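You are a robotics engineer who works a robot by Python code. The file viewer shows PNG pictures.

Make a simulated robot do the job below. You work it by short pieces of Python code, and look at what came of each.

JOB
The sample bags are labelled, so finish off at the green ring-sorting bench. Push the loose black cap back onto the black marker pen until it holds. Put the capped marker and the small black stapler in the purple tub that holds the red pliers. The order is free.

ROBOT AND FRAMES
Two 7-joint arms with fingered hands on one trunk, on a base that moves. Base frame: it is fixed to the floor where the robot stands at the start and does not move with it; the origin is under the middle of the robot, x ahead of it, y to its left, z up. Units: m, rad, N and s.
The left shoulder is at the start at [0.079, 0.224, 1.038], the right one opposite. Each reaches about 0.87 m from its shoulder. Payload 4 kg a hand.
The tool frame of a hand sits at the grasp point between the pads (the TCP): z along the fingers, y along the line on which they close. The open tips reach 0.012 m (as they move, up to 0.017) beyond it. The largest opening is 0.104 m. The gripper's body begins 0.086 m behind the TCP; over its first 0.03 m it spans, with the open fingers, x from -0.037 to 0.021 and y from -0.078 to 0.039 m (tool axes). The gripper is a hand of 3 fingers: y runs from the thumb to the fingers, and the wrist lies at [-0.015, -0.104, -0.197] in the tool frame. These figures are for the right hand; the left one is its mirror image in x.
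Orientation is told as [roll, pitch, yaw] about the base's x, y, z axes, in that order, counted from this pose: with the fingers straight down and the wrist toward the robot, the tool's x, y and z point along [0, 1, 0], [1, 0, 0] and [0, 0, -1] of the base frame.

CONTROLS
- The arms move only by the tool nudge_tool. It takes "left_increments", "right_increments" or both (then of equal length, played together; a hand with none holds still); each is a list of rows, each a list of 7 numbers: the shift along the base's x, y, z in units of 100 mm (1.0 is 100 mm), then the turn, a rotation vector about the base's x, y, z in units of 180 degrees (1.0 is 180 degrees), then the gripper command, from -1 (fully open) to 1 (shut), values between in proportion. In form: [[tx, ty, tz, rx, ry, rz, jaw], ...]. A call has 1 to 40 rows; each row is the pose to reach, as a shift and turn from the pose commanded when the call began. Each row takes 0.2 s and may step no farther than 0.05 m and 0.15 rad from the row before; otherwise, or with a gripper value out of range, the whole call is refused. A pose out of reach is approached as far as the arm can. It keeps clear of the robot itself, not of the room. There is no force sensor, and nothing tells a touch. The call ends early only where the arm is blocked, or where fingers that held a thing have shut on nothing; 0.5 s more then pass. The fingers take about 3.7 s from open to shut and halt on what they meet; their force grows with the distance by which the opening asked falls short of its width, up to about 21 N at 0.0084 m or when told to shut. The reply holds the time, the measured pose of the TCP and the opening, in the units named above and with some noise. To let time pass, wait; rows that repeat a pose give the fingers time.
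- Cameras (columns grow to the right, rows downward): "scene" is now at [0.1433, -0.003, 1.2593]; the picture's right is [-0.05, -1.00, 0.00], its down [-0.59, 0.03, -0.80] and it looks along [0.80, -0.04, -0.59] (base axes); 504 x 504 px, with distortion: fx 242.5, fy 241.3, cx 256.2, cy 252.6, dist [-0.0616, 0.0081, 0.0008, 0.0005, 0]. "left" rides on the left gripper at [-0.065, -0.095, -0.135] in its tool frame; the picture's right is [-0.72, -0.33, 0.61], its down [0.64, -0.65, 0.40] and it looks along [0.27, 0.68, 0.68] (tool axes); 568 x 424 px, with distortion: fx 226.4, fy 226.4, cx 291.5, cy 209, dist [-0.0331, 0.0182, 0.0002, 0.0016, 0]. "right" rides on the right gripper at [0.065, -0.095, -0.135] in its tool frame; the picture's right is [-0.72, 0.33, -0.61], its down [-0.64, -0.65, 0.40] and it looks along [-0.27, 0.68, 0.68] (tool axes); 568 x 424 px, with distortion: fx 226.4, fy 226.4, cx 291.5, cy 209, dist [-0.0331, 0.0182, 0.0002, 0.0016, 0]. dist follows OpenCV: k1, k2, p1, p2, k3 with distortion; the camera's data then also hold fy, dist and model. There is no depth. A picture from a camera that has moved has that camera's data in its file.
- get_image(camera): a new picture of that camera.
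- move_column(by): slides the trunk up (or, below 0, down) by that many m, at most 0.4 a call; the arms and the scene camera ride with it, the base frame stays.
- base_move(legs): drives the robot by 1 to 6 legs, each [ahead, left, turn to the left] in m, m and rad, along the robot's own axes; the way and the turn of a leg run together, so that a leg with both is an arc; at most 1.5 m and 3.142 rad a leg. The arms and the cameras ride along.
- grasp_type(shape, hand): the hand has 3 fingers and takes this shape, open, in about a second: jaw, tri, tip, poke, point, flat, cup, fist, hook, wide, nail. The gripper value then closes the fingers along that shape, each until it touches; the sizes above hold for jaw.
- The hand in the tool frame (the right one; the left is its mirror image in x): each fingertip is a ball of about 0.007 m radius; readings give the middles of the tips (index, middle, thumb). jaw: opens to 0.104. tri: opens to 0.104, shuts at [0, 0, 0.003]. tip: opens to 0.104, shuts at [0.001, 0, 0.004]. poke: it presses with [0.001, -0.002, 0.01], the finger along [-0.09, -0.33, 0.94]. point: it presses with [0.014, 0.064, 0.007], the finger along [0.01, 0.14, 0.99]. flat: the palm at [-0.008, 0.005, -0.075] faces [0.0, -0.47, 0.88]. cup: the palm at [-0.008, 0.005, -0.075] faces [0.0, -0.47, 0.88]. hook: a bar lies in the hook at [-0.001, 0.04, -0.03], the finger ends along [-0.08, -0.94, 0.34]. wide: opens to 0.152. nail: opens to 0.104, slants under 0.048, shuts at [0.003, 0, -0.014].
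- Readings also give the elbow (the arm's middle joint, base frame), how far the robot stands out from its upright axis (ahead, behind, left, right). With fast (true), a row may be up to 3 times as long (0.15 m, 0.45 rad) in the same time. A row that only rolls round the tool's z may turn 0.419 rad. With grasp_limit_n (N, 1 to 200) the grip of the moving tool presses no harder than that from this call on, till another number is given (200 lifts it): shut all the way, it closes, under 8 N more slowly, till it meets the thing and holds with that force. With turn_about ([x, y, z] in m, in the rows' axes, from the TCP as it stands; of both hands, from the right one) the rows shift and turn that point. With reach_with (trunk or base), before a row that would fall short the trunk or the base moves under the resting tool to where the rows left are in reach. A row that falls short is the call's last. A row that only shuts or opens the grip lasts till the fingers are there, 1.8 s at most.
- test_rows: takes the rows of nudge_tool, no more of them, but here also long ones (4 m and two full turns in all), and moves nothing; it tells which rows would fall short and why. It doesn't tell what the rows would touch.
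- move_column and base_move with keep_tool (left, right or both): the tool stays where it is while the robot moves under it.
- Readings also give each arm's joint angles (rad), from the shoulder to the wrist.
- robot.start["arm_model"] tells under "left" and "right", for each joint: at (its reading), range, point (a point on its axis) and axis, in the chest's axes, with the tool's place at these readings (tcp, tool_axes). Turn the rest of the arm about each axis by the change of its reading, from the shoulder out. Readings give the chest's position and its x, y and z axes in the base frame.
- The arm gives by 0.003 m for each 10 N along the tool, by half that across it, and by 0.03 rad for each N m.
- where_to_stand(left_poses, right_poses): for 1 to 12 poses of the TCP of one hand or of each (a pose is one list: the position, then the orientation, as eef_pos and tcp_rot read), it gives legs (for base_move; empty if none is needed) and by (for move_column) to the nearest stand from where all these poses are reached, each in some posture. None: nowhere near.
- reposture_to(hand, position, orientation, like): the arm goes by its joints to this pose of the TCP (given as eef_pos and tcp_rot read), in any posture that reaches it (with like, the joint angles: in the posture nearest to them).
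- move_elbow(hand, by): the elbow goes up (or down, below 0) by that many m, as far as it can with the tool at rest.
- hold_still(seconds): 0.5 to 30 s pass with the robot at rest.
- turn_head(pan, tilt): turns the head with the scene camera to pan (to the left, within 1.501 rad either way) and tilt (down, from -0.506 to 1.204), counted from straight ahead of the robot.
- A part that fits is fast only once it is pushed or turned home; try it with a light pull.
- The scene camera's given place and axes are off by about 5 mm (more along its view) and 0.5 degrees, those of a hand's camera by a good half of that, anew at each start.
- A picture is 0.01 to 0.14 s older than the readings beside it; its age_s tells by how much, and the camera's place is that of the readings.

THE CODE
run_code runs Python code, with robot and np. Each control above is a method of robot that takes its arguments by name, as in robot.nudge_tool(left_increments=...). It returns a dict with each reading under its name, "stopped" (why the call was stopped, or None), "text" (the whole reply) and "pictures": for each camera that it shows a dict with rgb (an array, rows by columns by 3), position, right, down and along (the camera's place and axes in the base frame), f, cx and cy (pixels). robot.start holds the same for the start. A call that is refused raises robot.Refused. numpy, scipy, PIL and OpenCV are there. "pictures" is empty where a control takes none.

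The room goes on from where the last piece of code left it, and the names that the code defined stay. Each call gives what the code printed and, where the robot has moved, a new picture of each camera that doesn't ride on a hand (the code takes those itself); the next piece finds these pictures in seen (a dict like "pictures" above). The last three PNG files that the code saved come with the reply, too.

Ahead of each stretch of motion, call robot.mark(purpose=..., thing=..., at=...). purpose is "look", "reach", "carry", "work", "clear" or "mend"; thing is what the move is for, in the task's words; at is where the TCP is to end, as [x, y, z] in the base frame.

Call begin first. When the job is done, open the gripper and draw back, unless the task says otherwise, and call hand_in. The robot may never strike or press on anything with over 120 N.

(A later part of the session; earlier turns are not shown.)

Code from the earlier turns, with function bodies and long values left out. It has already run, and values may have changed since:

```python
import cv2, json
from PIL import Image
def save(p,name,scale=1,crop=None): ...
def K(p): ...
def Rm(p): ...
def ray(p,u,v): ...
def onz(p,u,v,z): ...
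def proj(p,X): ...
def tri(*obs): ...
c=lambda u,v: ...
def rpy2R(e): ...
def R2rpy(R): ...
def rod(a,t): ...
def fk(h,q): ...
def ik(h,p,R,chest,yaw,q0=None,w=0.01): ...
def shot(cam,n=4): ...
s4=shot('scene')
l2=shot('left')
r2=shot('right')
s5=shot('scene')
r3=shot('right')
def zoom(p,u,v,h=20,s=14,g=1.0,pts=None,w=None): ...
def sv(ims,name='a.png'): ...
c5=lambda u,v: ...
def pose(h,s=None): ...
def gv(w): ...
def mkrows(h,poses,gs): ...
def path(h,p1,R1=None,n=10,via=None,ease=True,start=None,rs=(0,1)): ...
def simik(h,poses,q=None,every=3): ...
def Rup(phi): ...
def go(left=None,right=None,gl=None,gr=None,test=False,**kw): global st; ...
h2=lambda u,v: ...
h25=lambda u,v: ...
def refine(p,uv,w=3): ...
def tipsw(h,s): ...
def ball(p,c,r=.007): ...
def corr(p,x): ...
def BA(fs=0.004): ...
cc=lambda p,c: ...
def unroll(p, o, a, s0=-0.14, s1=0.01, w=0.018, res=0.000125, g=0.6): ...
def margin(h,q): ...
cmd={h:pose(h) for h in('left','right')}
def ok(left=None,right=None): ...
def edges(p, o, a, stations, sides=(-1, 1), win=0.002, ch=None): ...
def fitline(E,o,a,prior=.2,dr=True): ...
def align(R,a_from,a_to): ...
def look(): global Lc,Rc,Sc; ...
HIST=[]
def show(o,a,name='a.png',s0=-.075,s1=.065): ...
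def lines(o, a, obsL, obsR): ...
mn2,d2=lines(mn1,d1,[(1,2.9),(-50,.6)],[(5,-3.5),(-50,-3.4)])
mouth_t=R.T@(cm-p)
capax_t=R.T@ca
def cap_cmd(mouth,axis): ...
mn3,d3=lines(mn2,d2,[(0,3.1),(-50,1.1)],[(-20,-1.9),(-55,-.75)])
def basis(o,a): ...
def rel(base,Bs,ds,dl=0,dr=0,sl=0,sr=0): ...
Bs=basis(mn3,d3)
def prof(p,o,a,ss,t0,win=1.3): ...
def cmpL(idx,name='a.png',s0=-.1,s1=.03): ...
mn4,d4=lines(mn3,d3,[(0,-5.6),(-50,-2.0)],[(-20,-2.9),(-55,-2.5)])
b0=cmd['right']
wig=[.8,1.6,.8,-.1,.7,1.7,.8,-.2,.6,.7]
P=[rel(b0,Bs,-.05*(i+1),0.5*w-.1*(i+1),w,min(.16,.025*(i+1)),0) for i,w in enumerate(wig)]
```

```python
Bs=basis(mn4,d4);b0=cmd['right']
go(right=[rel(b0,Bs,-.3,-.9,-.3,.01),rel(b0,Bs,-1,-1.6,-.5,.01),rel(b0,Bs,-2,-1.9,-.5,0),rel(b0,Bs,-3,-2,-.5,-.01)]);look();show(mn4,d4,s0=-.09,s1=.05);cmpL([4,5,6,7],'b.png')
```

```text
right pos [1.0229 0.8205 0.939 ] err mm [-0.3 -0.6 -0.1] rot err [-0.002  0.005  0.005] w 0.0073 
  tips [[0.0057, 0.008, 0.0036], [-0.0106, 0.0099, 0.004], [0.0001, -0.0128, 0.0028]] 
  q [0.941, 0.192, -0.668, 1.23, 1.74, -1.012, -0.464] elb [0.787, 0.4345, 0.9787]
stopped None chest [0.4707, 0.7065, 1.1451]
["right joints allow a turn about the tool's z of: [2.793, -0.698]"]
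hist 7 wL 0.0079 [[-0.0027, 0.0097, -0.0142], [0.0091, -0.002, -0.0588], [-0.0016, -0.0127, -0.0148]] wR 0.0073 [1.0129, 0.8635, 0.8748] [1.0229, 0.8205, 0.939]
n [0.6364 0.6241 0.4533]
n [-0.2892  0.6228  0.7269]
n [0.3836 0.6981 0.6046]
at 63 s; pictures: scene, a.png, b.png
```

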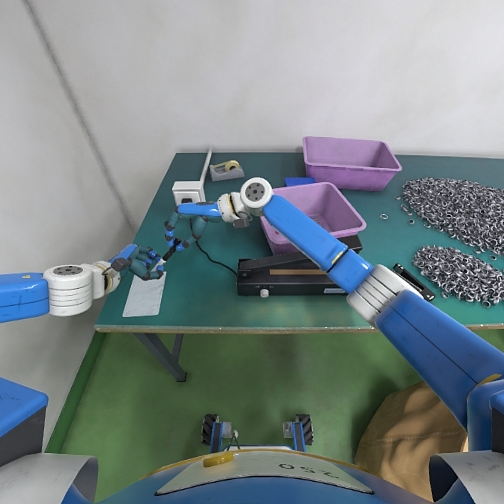

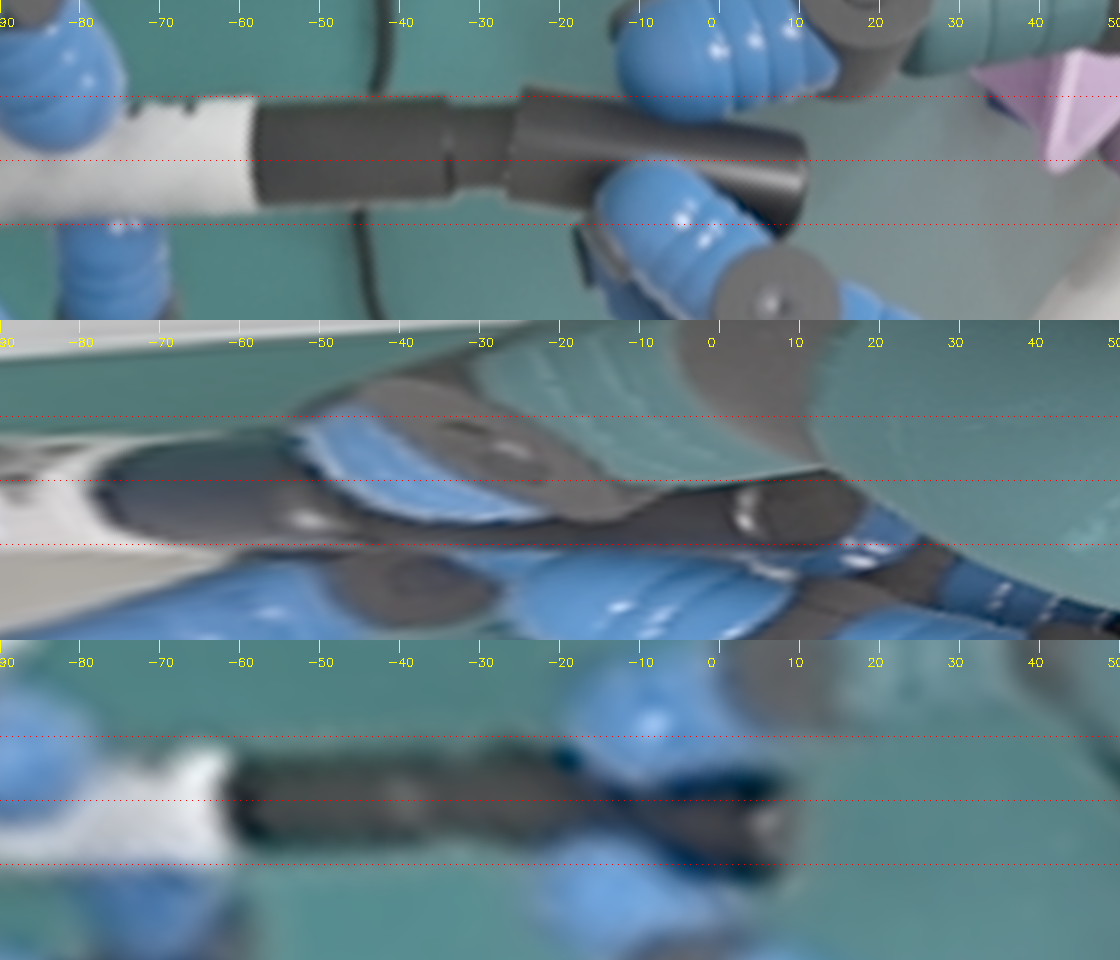

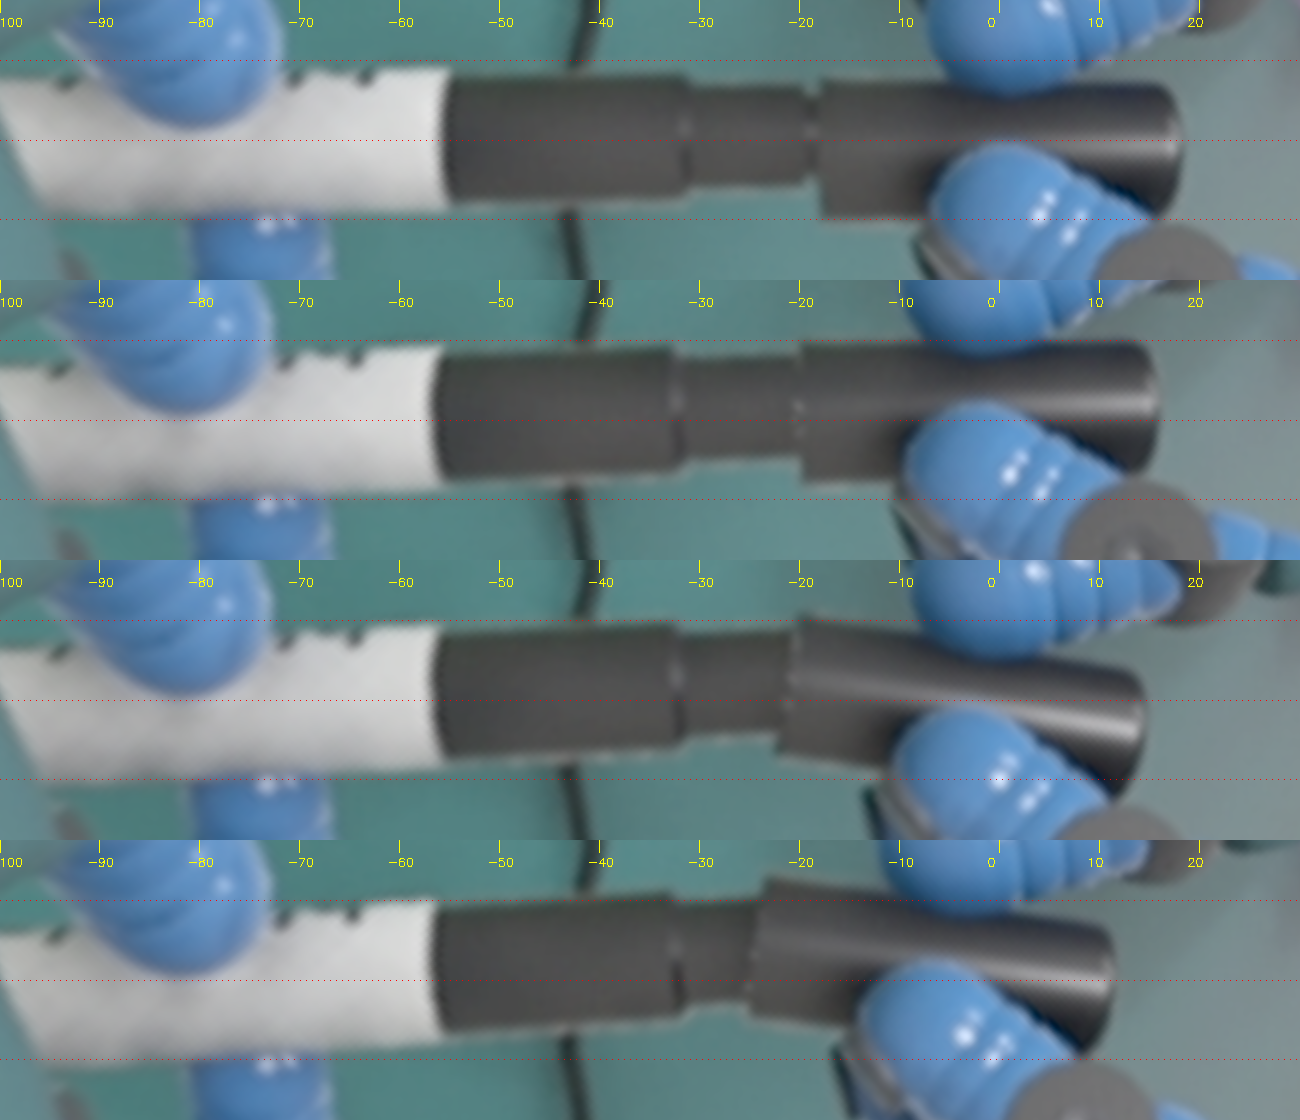

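```python
b0=cmd['right']
go(right=[rel(b0,Bs,-.7,.2,0,-.06),rel(b0,Bs,-1.7,.5,0,-.12),rel(b0,Bs,-3.2,.8,0,-.17),rel(b0,Bs,-5.5,1,0,-.175),rel(b0,Bs,-7.5,1,0,-.175),rel(b0,Bs,-9,1,0,-.175)]);look();show(mn4,d4,s0=-.09,s1=.05);cmpL([4,7,8],'b.png')
```

```text
right pos [1.0195 0.825  0.9332] err mm [ 0.8 -1.6  0.7] rot err [-0.004  0.002  0.003] w 0.0072 
  tips [[0.006, 0.0075, 0.003], [-0.0106, 0.0099, 0.004], [-0.0002, -0.0121, 0.003]] 
  q [0.81, 0.236, -0.696, 1.45, 1.567, -0.789, -0.394] elb [0.7605, 0.411, 0.9468]
stopped None chest [0.4706, 0.7065, 1.1451]
["right joints allow a turn about the tool's z of: [3.316, -1.396]"]
hist 8 wL 0.0079 [[-0.0027, 0.0097, -0.0142], [0.0091, -0.002, -0.0588], [-0.0016, -0.0127, -0.0148]] wR 0.0072 [1.0131, 0.8638, 0.8746] [1.0195, 0.825, 0.9332]
n [0.6376 0.6236 0.4524]
n [-0.2935  0.6213  0.7266]
n [0.3835 0.6981 0.6046]
at 64 s; pictures: scene, a.png, b.png
```

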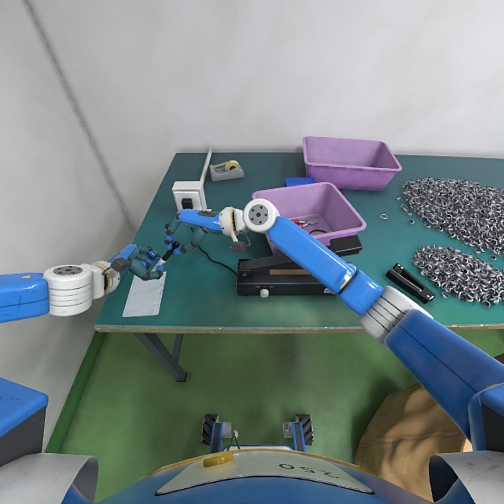

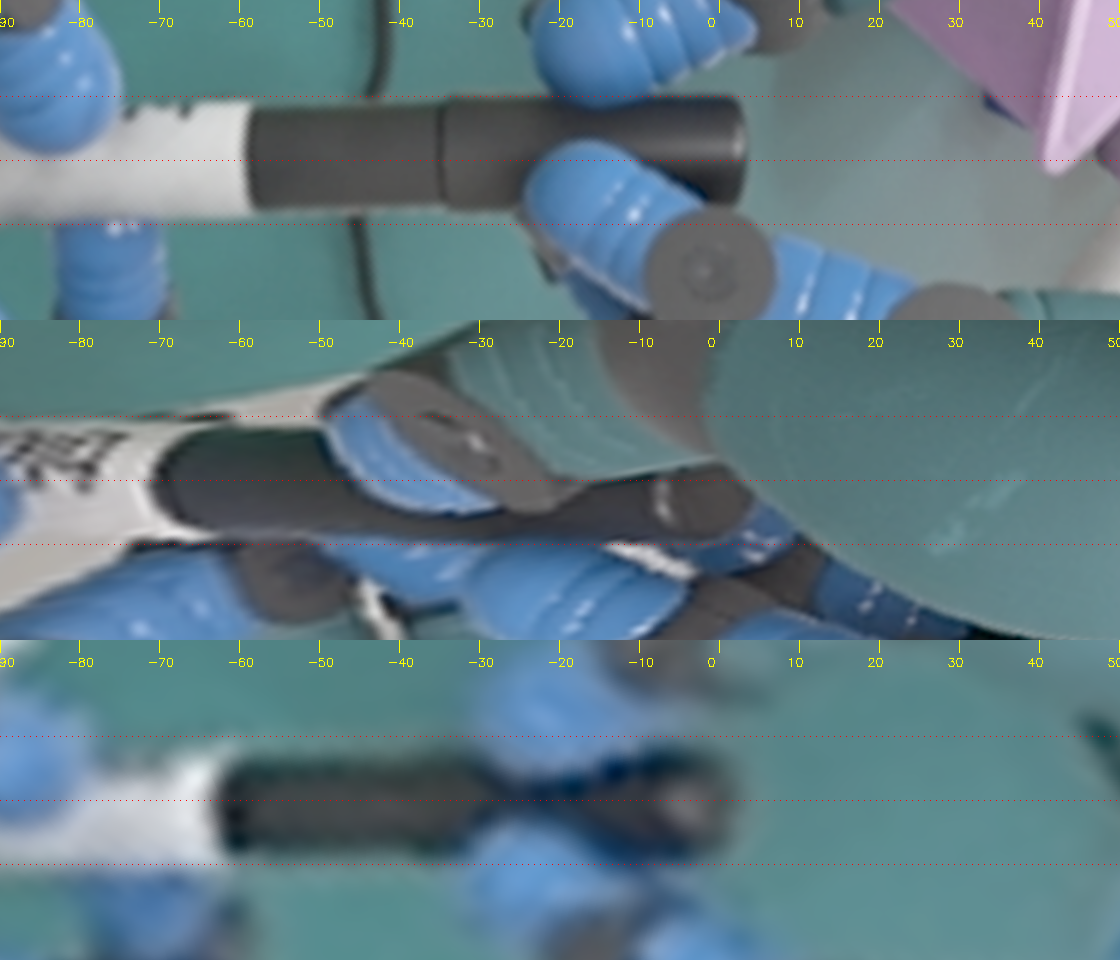

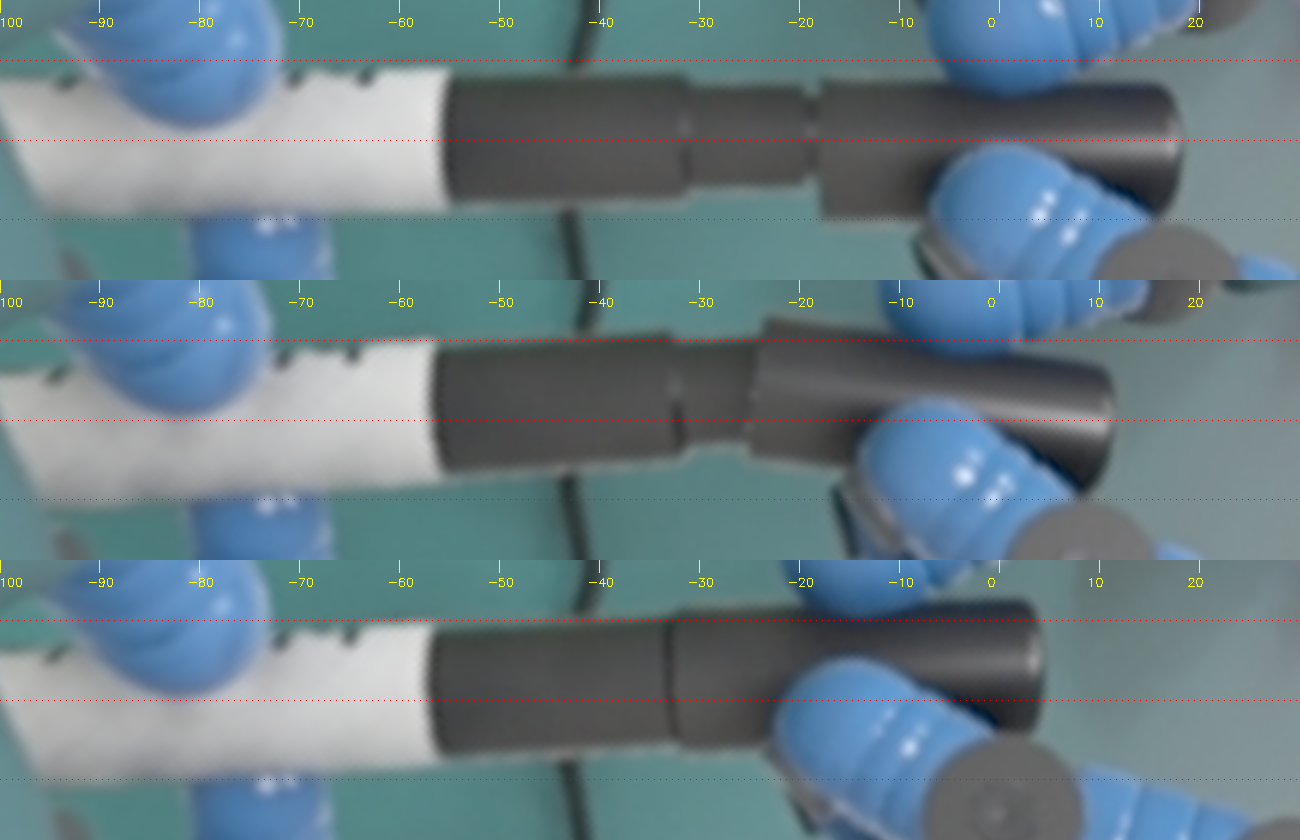

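```python
bS=cmd['right']
go(right=[rel(bS,Bs,-2),rel(bS,Bs,-4),rel(bS,Bs,-5.5)]);look();show(mn4,d4,s0=-.09,s1=.05);cmpL([4,8,9],'b.png')
```

```text
right pos [1.0186 0.8287 0.9306] err mm [ 1.  -1.8  1.8] rot err [-0.003  0.001 -0.002] w 0.0082 
  tips [[0.006, 0.0075, 0.003], [-0.0106, 0.0099, 0.004], [0.0006, -0.0123, 0.0025]] 
  q [0.808, 0.232, -0.7, 1.449, 1.562, -0.78, -0.396] elb [0.7572, 0.4173, 0.9449]
stopped None chest [0.4707, 0.7066, 1.1451]
["right joints allow a turn about the tool's z of: [3.142, -1.396]"]
hist 9 wL 0.008 [[-0.0027, 0.0097, -0.0142], [0.0091, -0.002, -0.0588], [-0.0025, -0.0121, -0.0158]] wR 0.0082 [1.0137, 0.8653, 0.8725] [1.0186, 0.8287, 0.9306]
n [0.6365 0.6241 0.4532]
n [-0.2802  0.6261  0.7277]
n [0.3836 0.6981 0.6045]
at 65 s; pictures: scene, a.png, b.png
```

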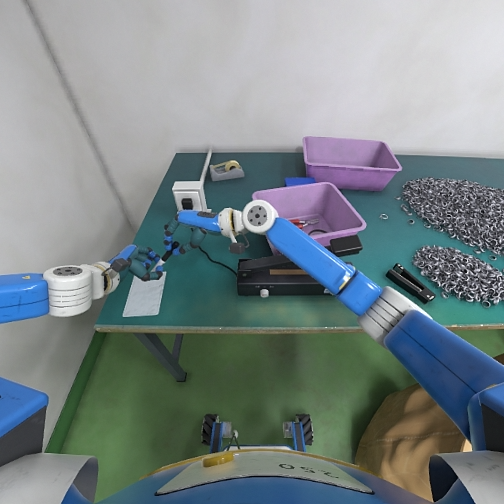

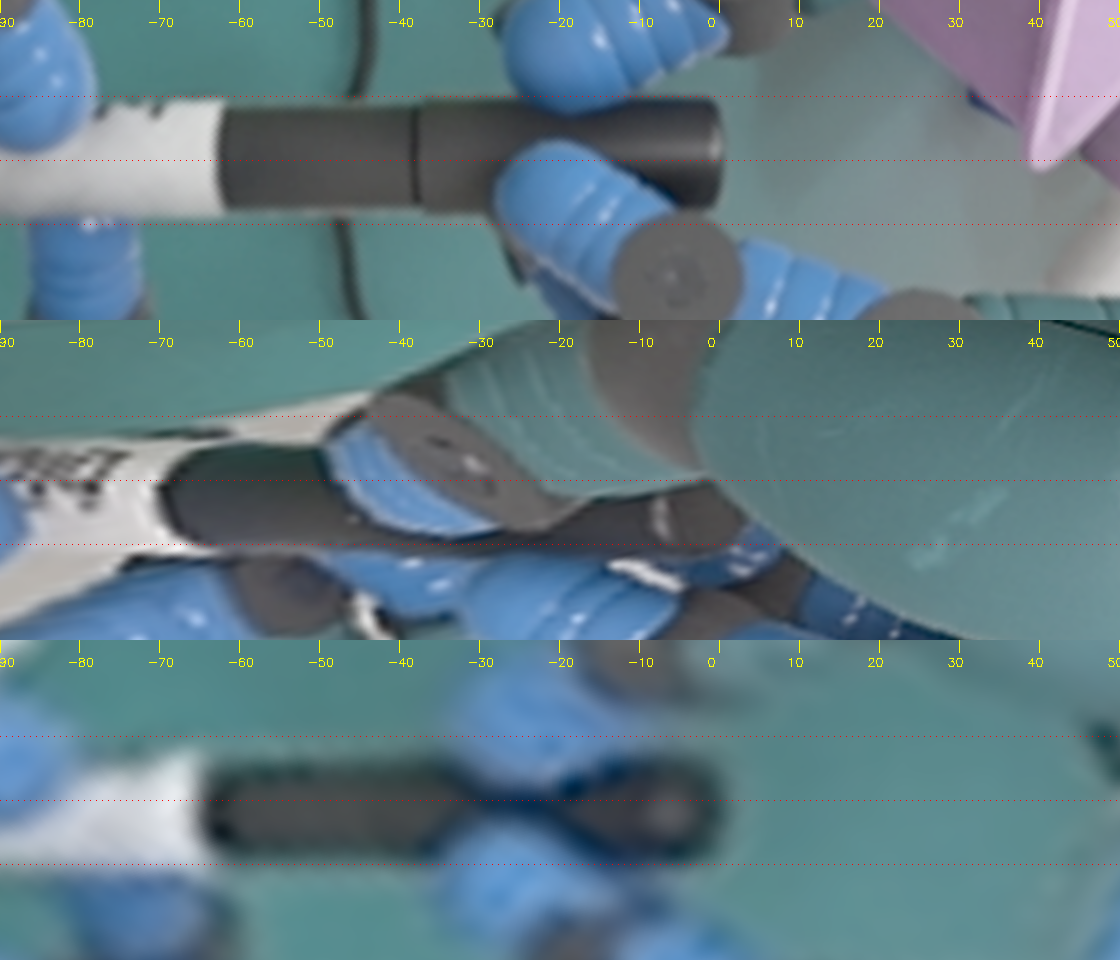

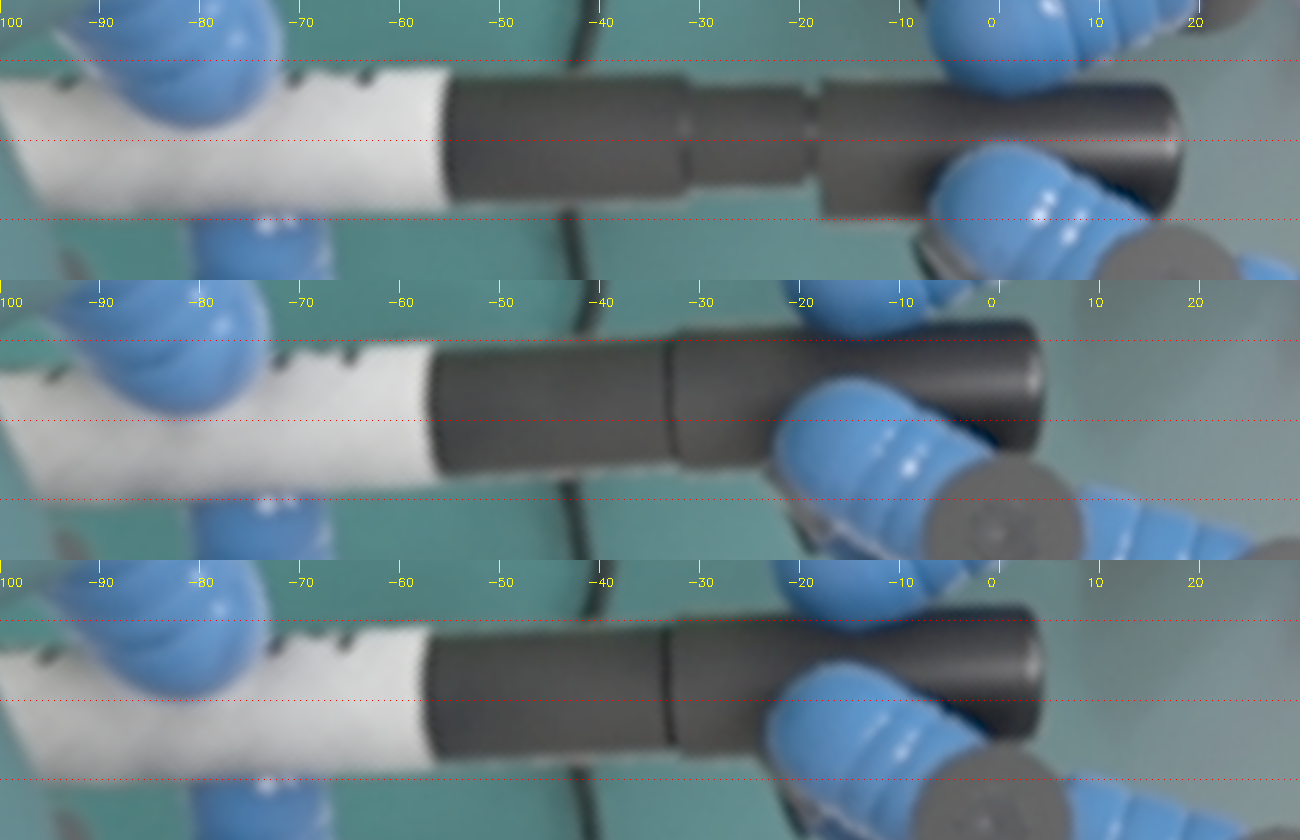

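```python
go(right=[rel(bS,Bs,-7.5),rel(bS,Bs,-9.5),rel(bS,Bs,-11)]);look();show(mn4,d4,s0=-.1,s1=.04);cmpL([8,9,10],'b.png')
```

```text
right pos [1.0184 0.833  0.9277] err mm [ 1.9 -1.3  2.7] rot err [-0.003  0.001 -0.002] w 0.0081 
  tips [[0.0061, 0.0078, 0.003], [-0.0106, 0.0099, 0.004], [0.0002, -0.0122, 0.0016]] 
  q [0.805, 0.222, -0.707, 1.44, 1.557, -0.773, -0.401] elb [0.7575, 0.4174, 0.9431]
stopped None chest [0.4707, 0.7065, 1.1451]
["right joints allow a turn about the tool's z of: [3.142, -1.222]"]
hist 10 wL 0.0078 [[-0.0037, 0.0112, -0.013], [0.0091, -0.002, -0.0588], [-0.0025, -0.0121, -0.0158]] wR 0.0081 [1.0138, 0.8654, 0.8726] [1.0184, 0.833, 0.9277]
n [0.6374 0.6237 0.4525]
n [-0.2858  0.6241  0.7272]
n [0.3836 0.6981 0.6045]
at 66 s; pictures: scene, a.png, b.png
```

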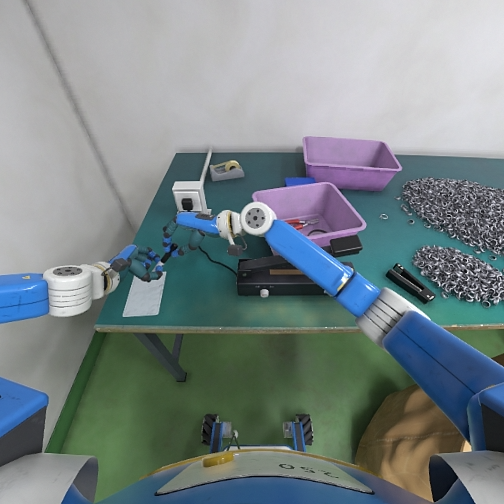

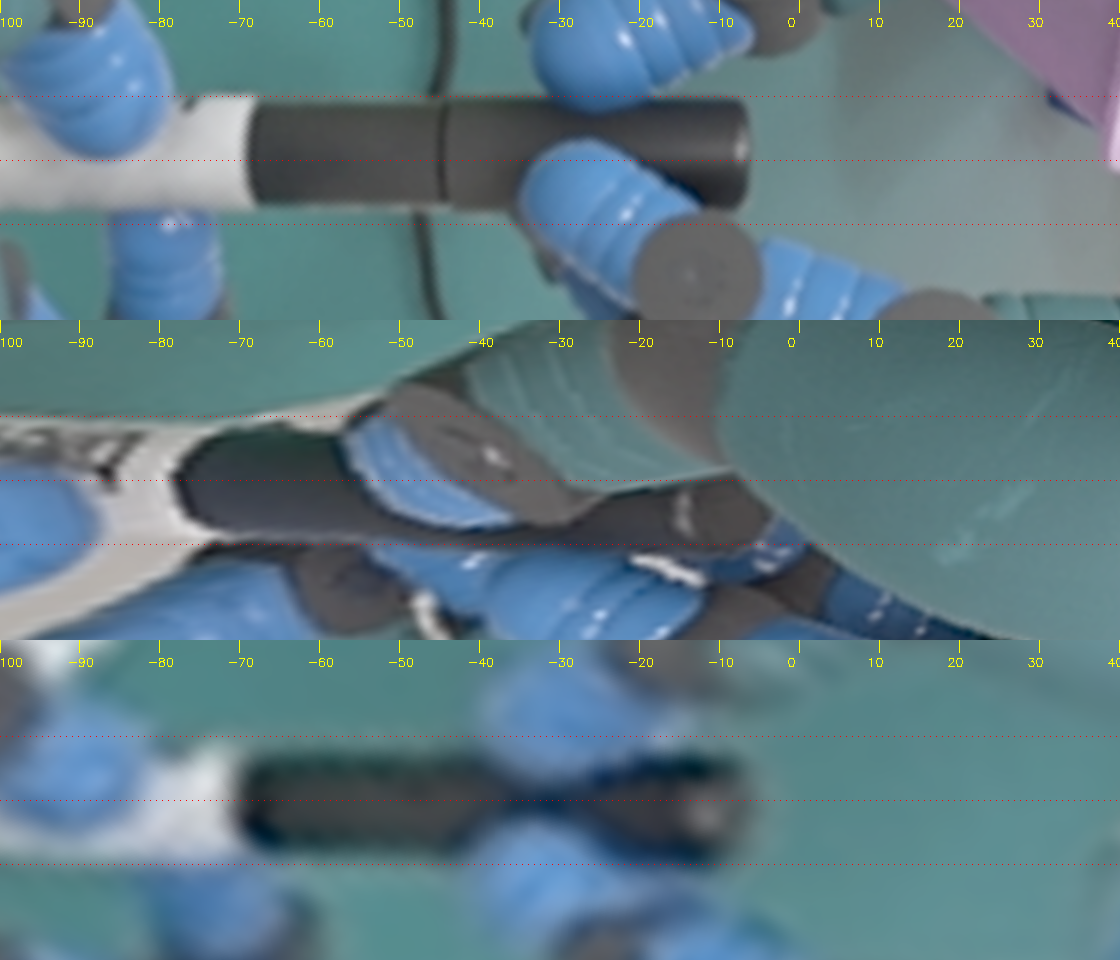

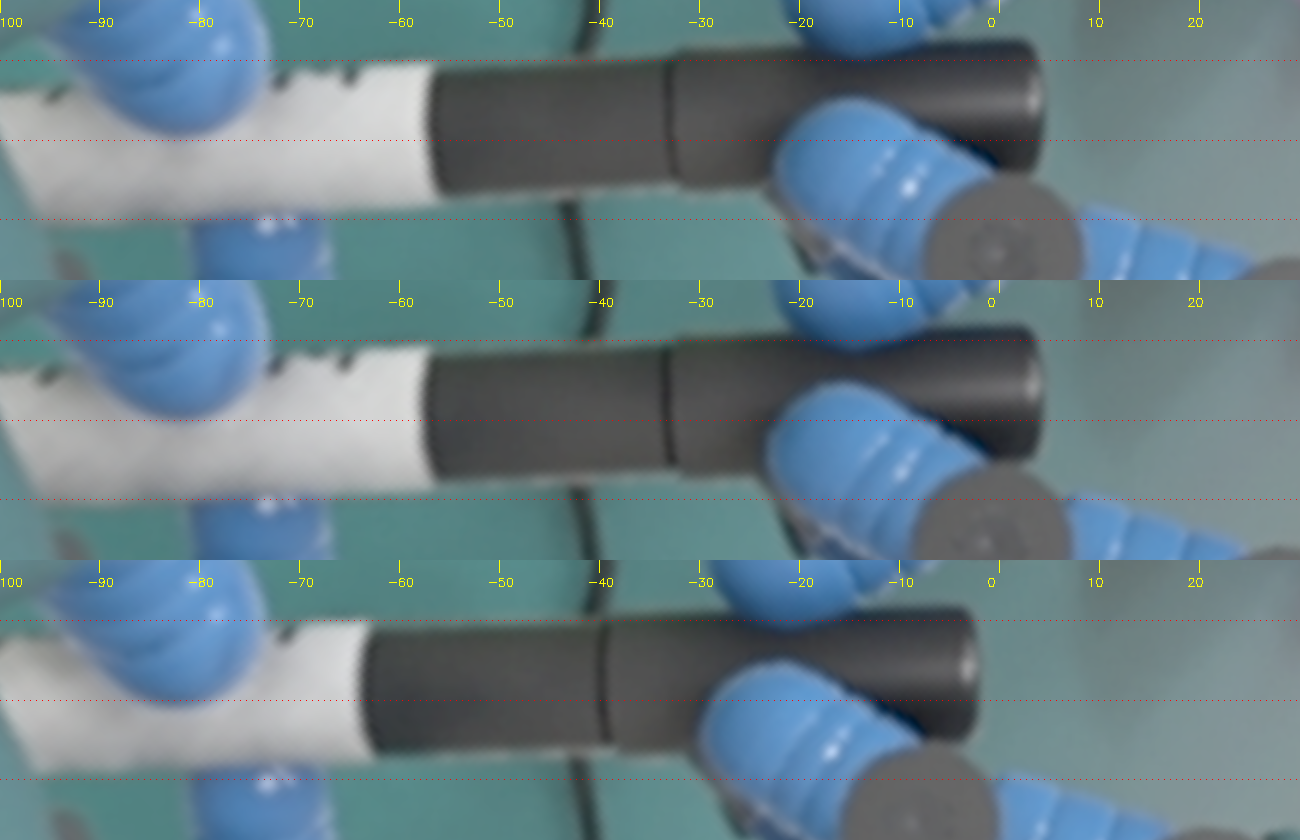

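```python
go(right=[rel(bS,Bs,-7.5),rel(bS,Bs,-4.5),rel(bS,Bs,-2.3),rel(bS,Bs,-0.7)]);look();show(mn4,d4,s0=-.1,s1=.04);cmpL([4,10,11],'b.png')
```

```text
right pos [1.0197 0.8278 0.932 ] err mm [ 1.1  0.7 -0.1] rot err [-0.005  0.004  0.003] w 0.0073 
  tips [[0.0056, 0.0088, 0.0042], [-0.0106, 0.0099, 0.004], [-0.0006, -0.0117, 0.0032]] 
  q [0.808, 0.23, -0.7, 1.449, 1.562, -0.787, -0.396] elb [0.7605, 0.4165, 0.9477]
stopped None chest [0.4706, 0.7065, 1.1451]
["right joints allow a turn about the tool's z of: [3.142, -1.396]"]
hist 11 wL 0.0076 [[-0.0031, 0.0099, -0.0141], [0.0091, -0.002, -0.0588], [-0.0031, -0.0119, -0.0165]] wR 0.0073 [1.0131, 0.8625, 0.8763] [1.0197, 0.8278, 0.932]
n [0.6344 0.6251 0.4548]
n [-0.2849  0.6244  0.7273]
n [0.3834 0.6981 0.6046]
at 67 s; pictures: scene, a.png, b.png
```

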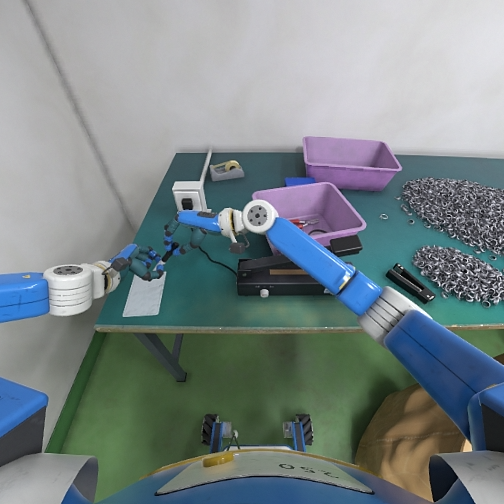

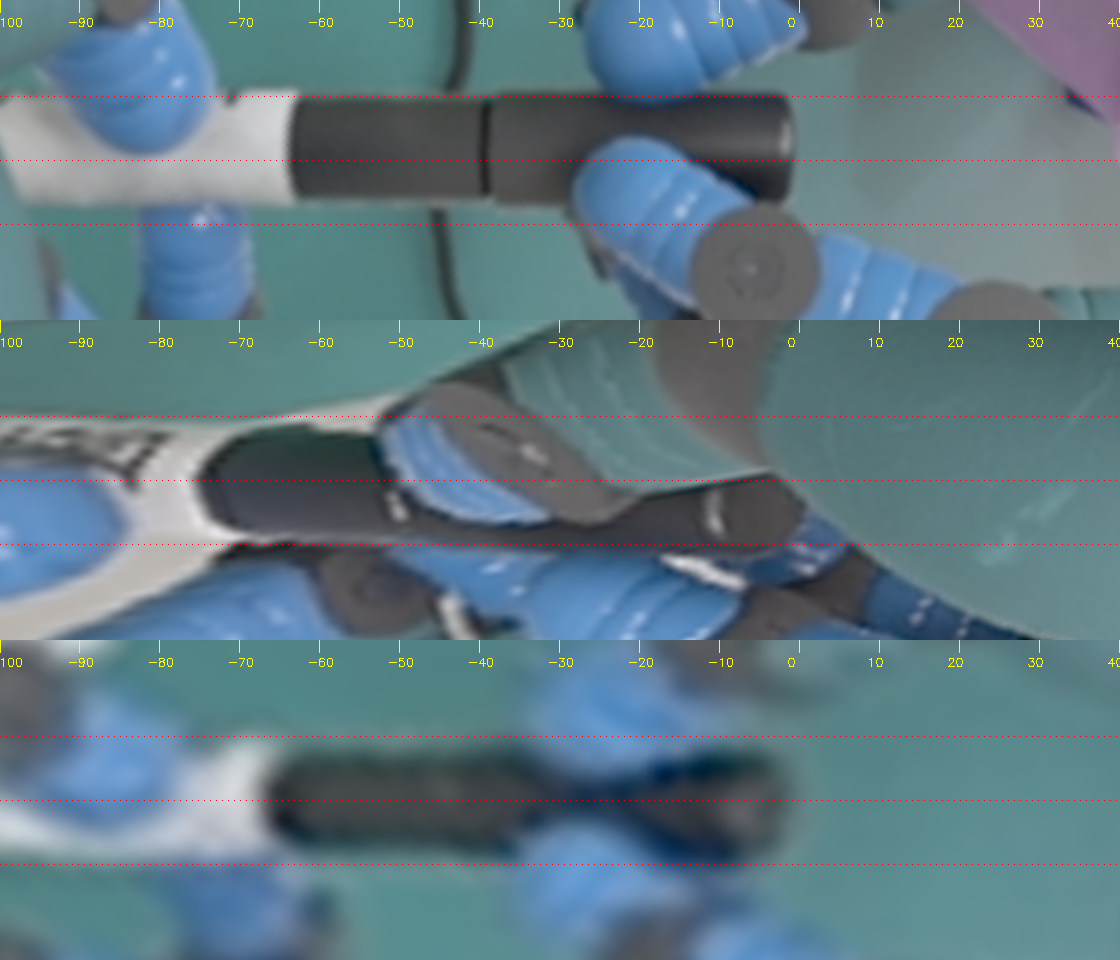

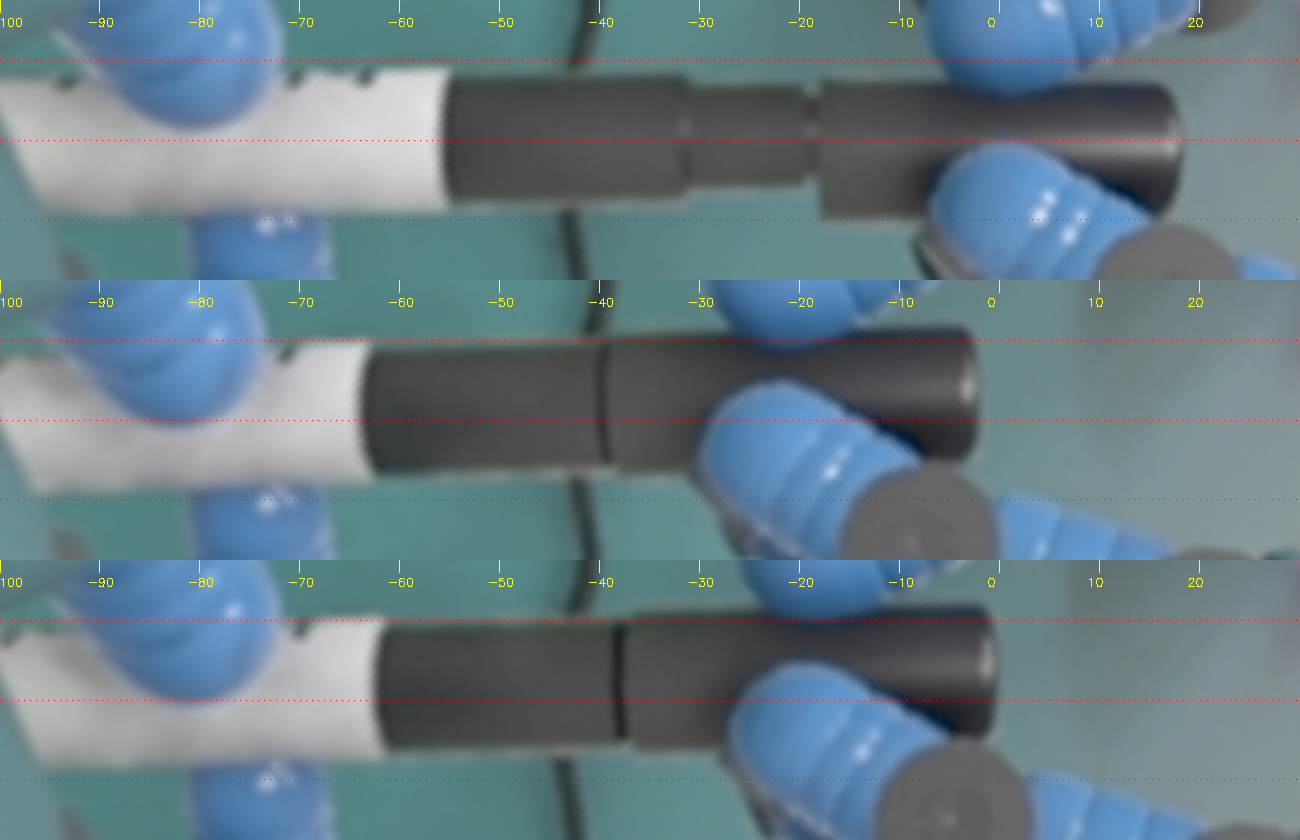

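```python
go(right=[rel(bS,Bs,0.3),rel(bS,Bs,1.3)]);look();show(mn4,d4,s0=-.1,s1=.04);cmpL([10,11,12],'b.png')
```

```text
right pos [1.0183 0.8269 0.932 ] err mm [-0.7  1.2 -1.4] rot err [-0.005  0.004  0.003] w 0.0062 
  tips [[0.0059, 0.0072, 0.0038], [-0.0106, 0.0099, 0.004], [-0.0006, -0.0117, 0.0032]] 
  q [0.81, 0.234, -0.696, 1.449, 1.566, -0.789, -0.396] elb [0.7615, 0.4125, 0.9446]
stopped None chest [0.4706, 0.7065, 1.1451]
["right joints allow a turn about the tool's z of: [3.316, -1.396]"]
hist 12 wL 0.0075 [[-0.0042, 0.0101, -0.0144], [0.0091, -0.002, -0.0588], [-0.0041, -0.0124, -0.0149]] wR 0.0062 [1.0131, 0.8624, 0.8763] [1.0183, 0.8269, 0.932]
n [0.634  0.6252 0.4551]
n [-0.2836  0.6249  0.7274]
n [0.3834 0.6981 0.6046]
at 68 s; pictures: scene, a.png, b.png
```

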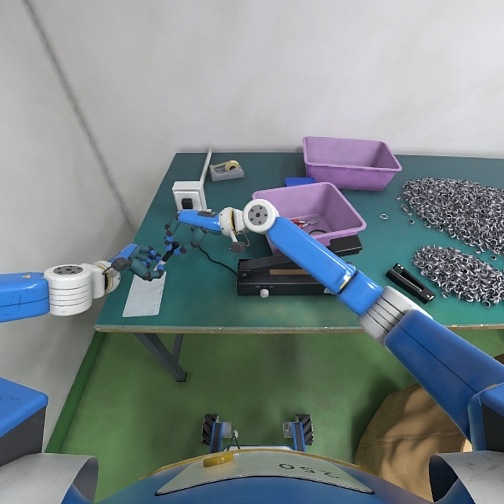

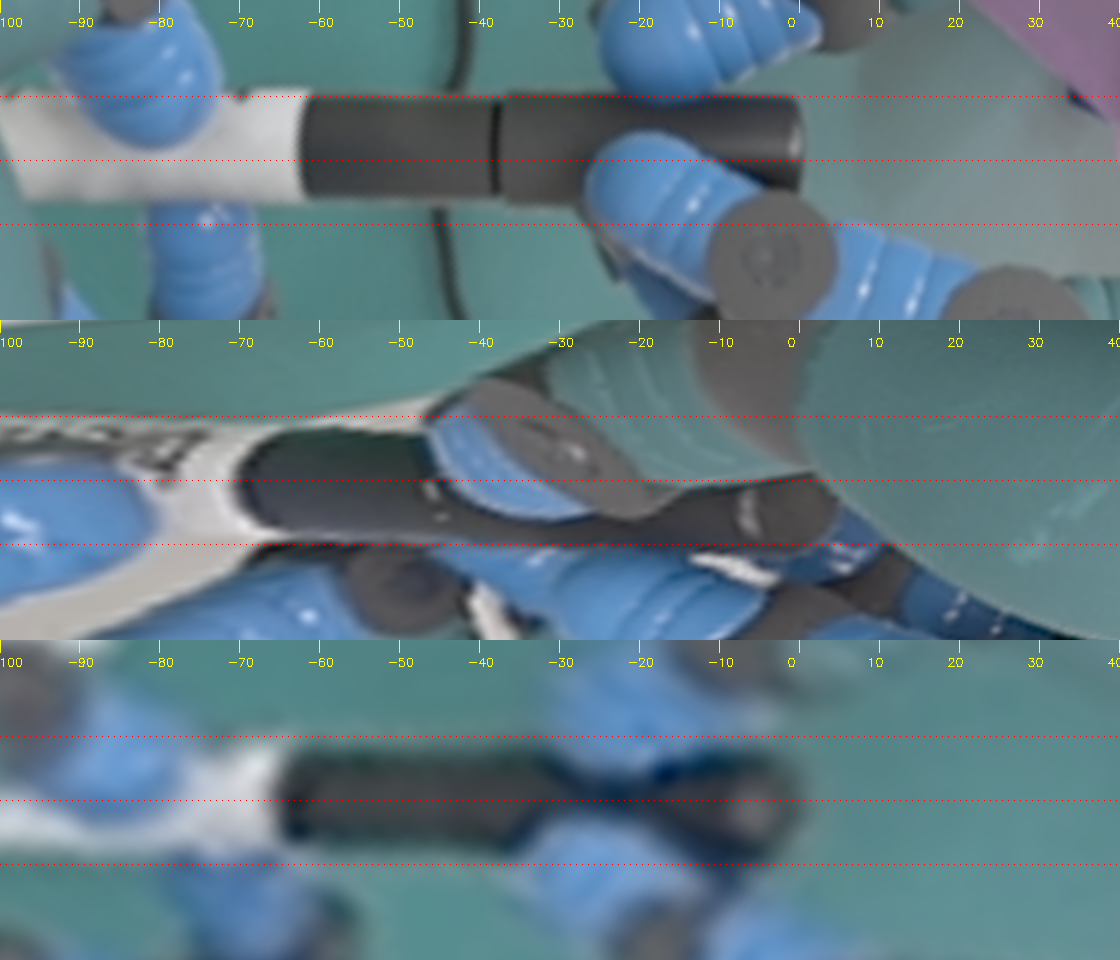

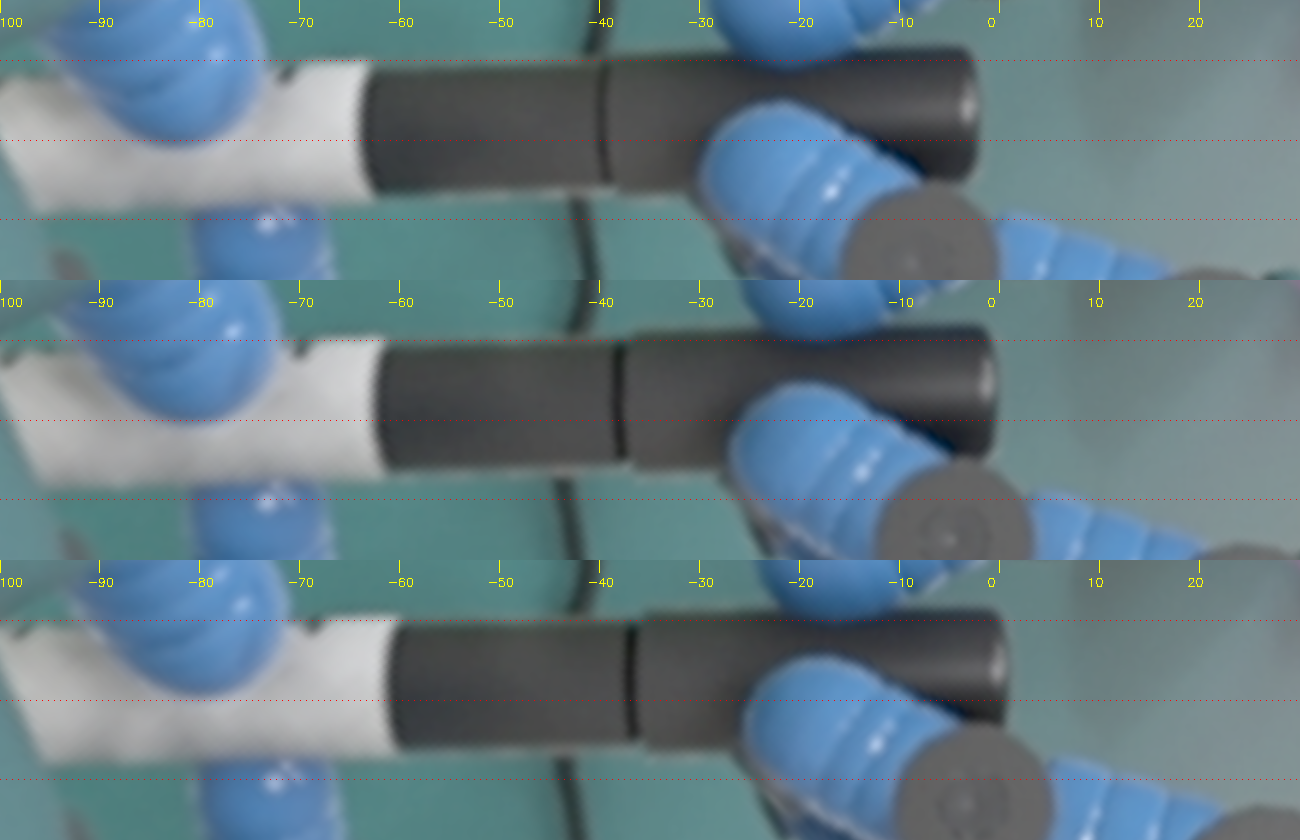

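```python
for i,oL,oR in[(8,[(-10,-1.1),(-70,-.3)],[(-20,0.6),(-70,0.2)]),(12,[(-10,-1.2),(-70,-1.7)],[(-20,1.6),(-70,0.3)])]:
    Lc,Rc,Sc,s=HIST[i];o,a=lines(mn4,d4,oL,oR);p,R=pose('left',s);o=R.T@(o-p);a=R.T@a;print(i,o+a*(-.003-o[0])/a[0],a,s['left_fingertips'])
sv([zoom(HIST[i][1],240,268,24,12,.7,w=28) for i in(8,12)],'a.png')
sv([zoom(HIST[i][0],292,240,28,8,.7,w=28) for i in(0,8,12)],'b.png')
R2,R3,S4,S5,L2=cc(r2,'r'),cc(r3,'r'),cc(s4,'s'),cc(s5,'s'),cc(l2,'l')
print('rimBL',tri((R2,*h2(345,376)),(R3,*h2(405,257)),(S5,*c5(568,98)),(L2,*h2(893,240))))
print('rimFL',tri((R2,*h2(230,555)),(R3,*h2(260,483)),(S5,*c5(655,297))))
print('rimFR',tri((R2,*h2(478,638)),(S5,*c5(1022,230)),(S4,*h25(861,690))))
print('rimBR',tri((R2,*h2(525,470)),(S5,*c5(878,50)),(S4,*h25(797,578))))
print('plier h',tri((R2,*h2(351,459)),(R3,*h2(407,385)),(S5,*c5(650,217))))
print('mag',tri((R2,*h2(408,561)),(R3,*h2(485,520)),(S4,*h25(770,695))))
def topview(p,z,x0,x1,y0,y1,res=.0004,g=.8):
    X,Y=np.meshgrid(np.arange(x1,x0,-res),np.arange(y1,y0,-res),indexing='ij');uv=proj(p,np.c_[X.ravel(),Y.ravel(),np.full(X.size,z)]).reshape(*X.shape,2).astype(np.float32)
    im=cv2.remap(((p['rgb']/255.)**g*255).astype(np.uint8),uv[...,0],uv[...,1],cv2.INTER_CUBIC)
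    for x in np.arange(np.ceil(x0*50)/50,x1,.02):
        r=int((x1-x)/res);im[min(r,im.shape[0]-1),::5]=(255,255,0);cv2.putText(im,'%.2f'%x,(2,r-2),0,.4,(255,255,0))
    for y in np.arange(np.ceil(y0*50)/50,y1,.02):
        c=int((y1-y)/res);im[::5,min(c,im.shape[1]-1)]=(255,255,0);cv2.putText(im,'%.2f'%y,(c+2,12),0,.4,(255,255,0))
    return im
sv([topview(R2,.76,1.03,1.36,.27,.61)],'c.png')
```

```text
8 [-0.003   0.0014 -0.0103] [-0.9998 -0.0153  0.0136] [[-0.0027, 0.0097, -0.0142], [0.0091, -0.002, -0.0588], [-0.0016, -0.0127, -0.0148]]
12 [-0.003   0.     -0.0097] [-1.     -0.0032 -0.009 ] [[-0.0042, 0.0101, -0.0144], [0.0091, -0.002, -0.0588], [-0.0041, -0.0124, -0.0149]]
rimBL (array([1.2966, 0.5955, 0.8732]), [0.002, 0.0013, 0.0045, 0.0034])
rimFL (array([1.0557, 0.5725, 0.8684]), [0.0009, 0.0003, 0.0011])
rimFR (array([1.0754, 0.2917, 0.8763]), [0.0006, 0.0012, 0.0006])
rimBR (array([1.3198, 0.3111, 0.877 ]), [0.0011, 0.0036, 0.0025])
plier h (array([1.2509, 0.5284, 0.7639]), [0.0016, 0.0014, 0.0029])
mag (array([1.1505, 0.3901, 0.7799]), [0.0011, 0.0015, 0.0014])
at 68 s; pictures: a.png, b.png, c.png
```

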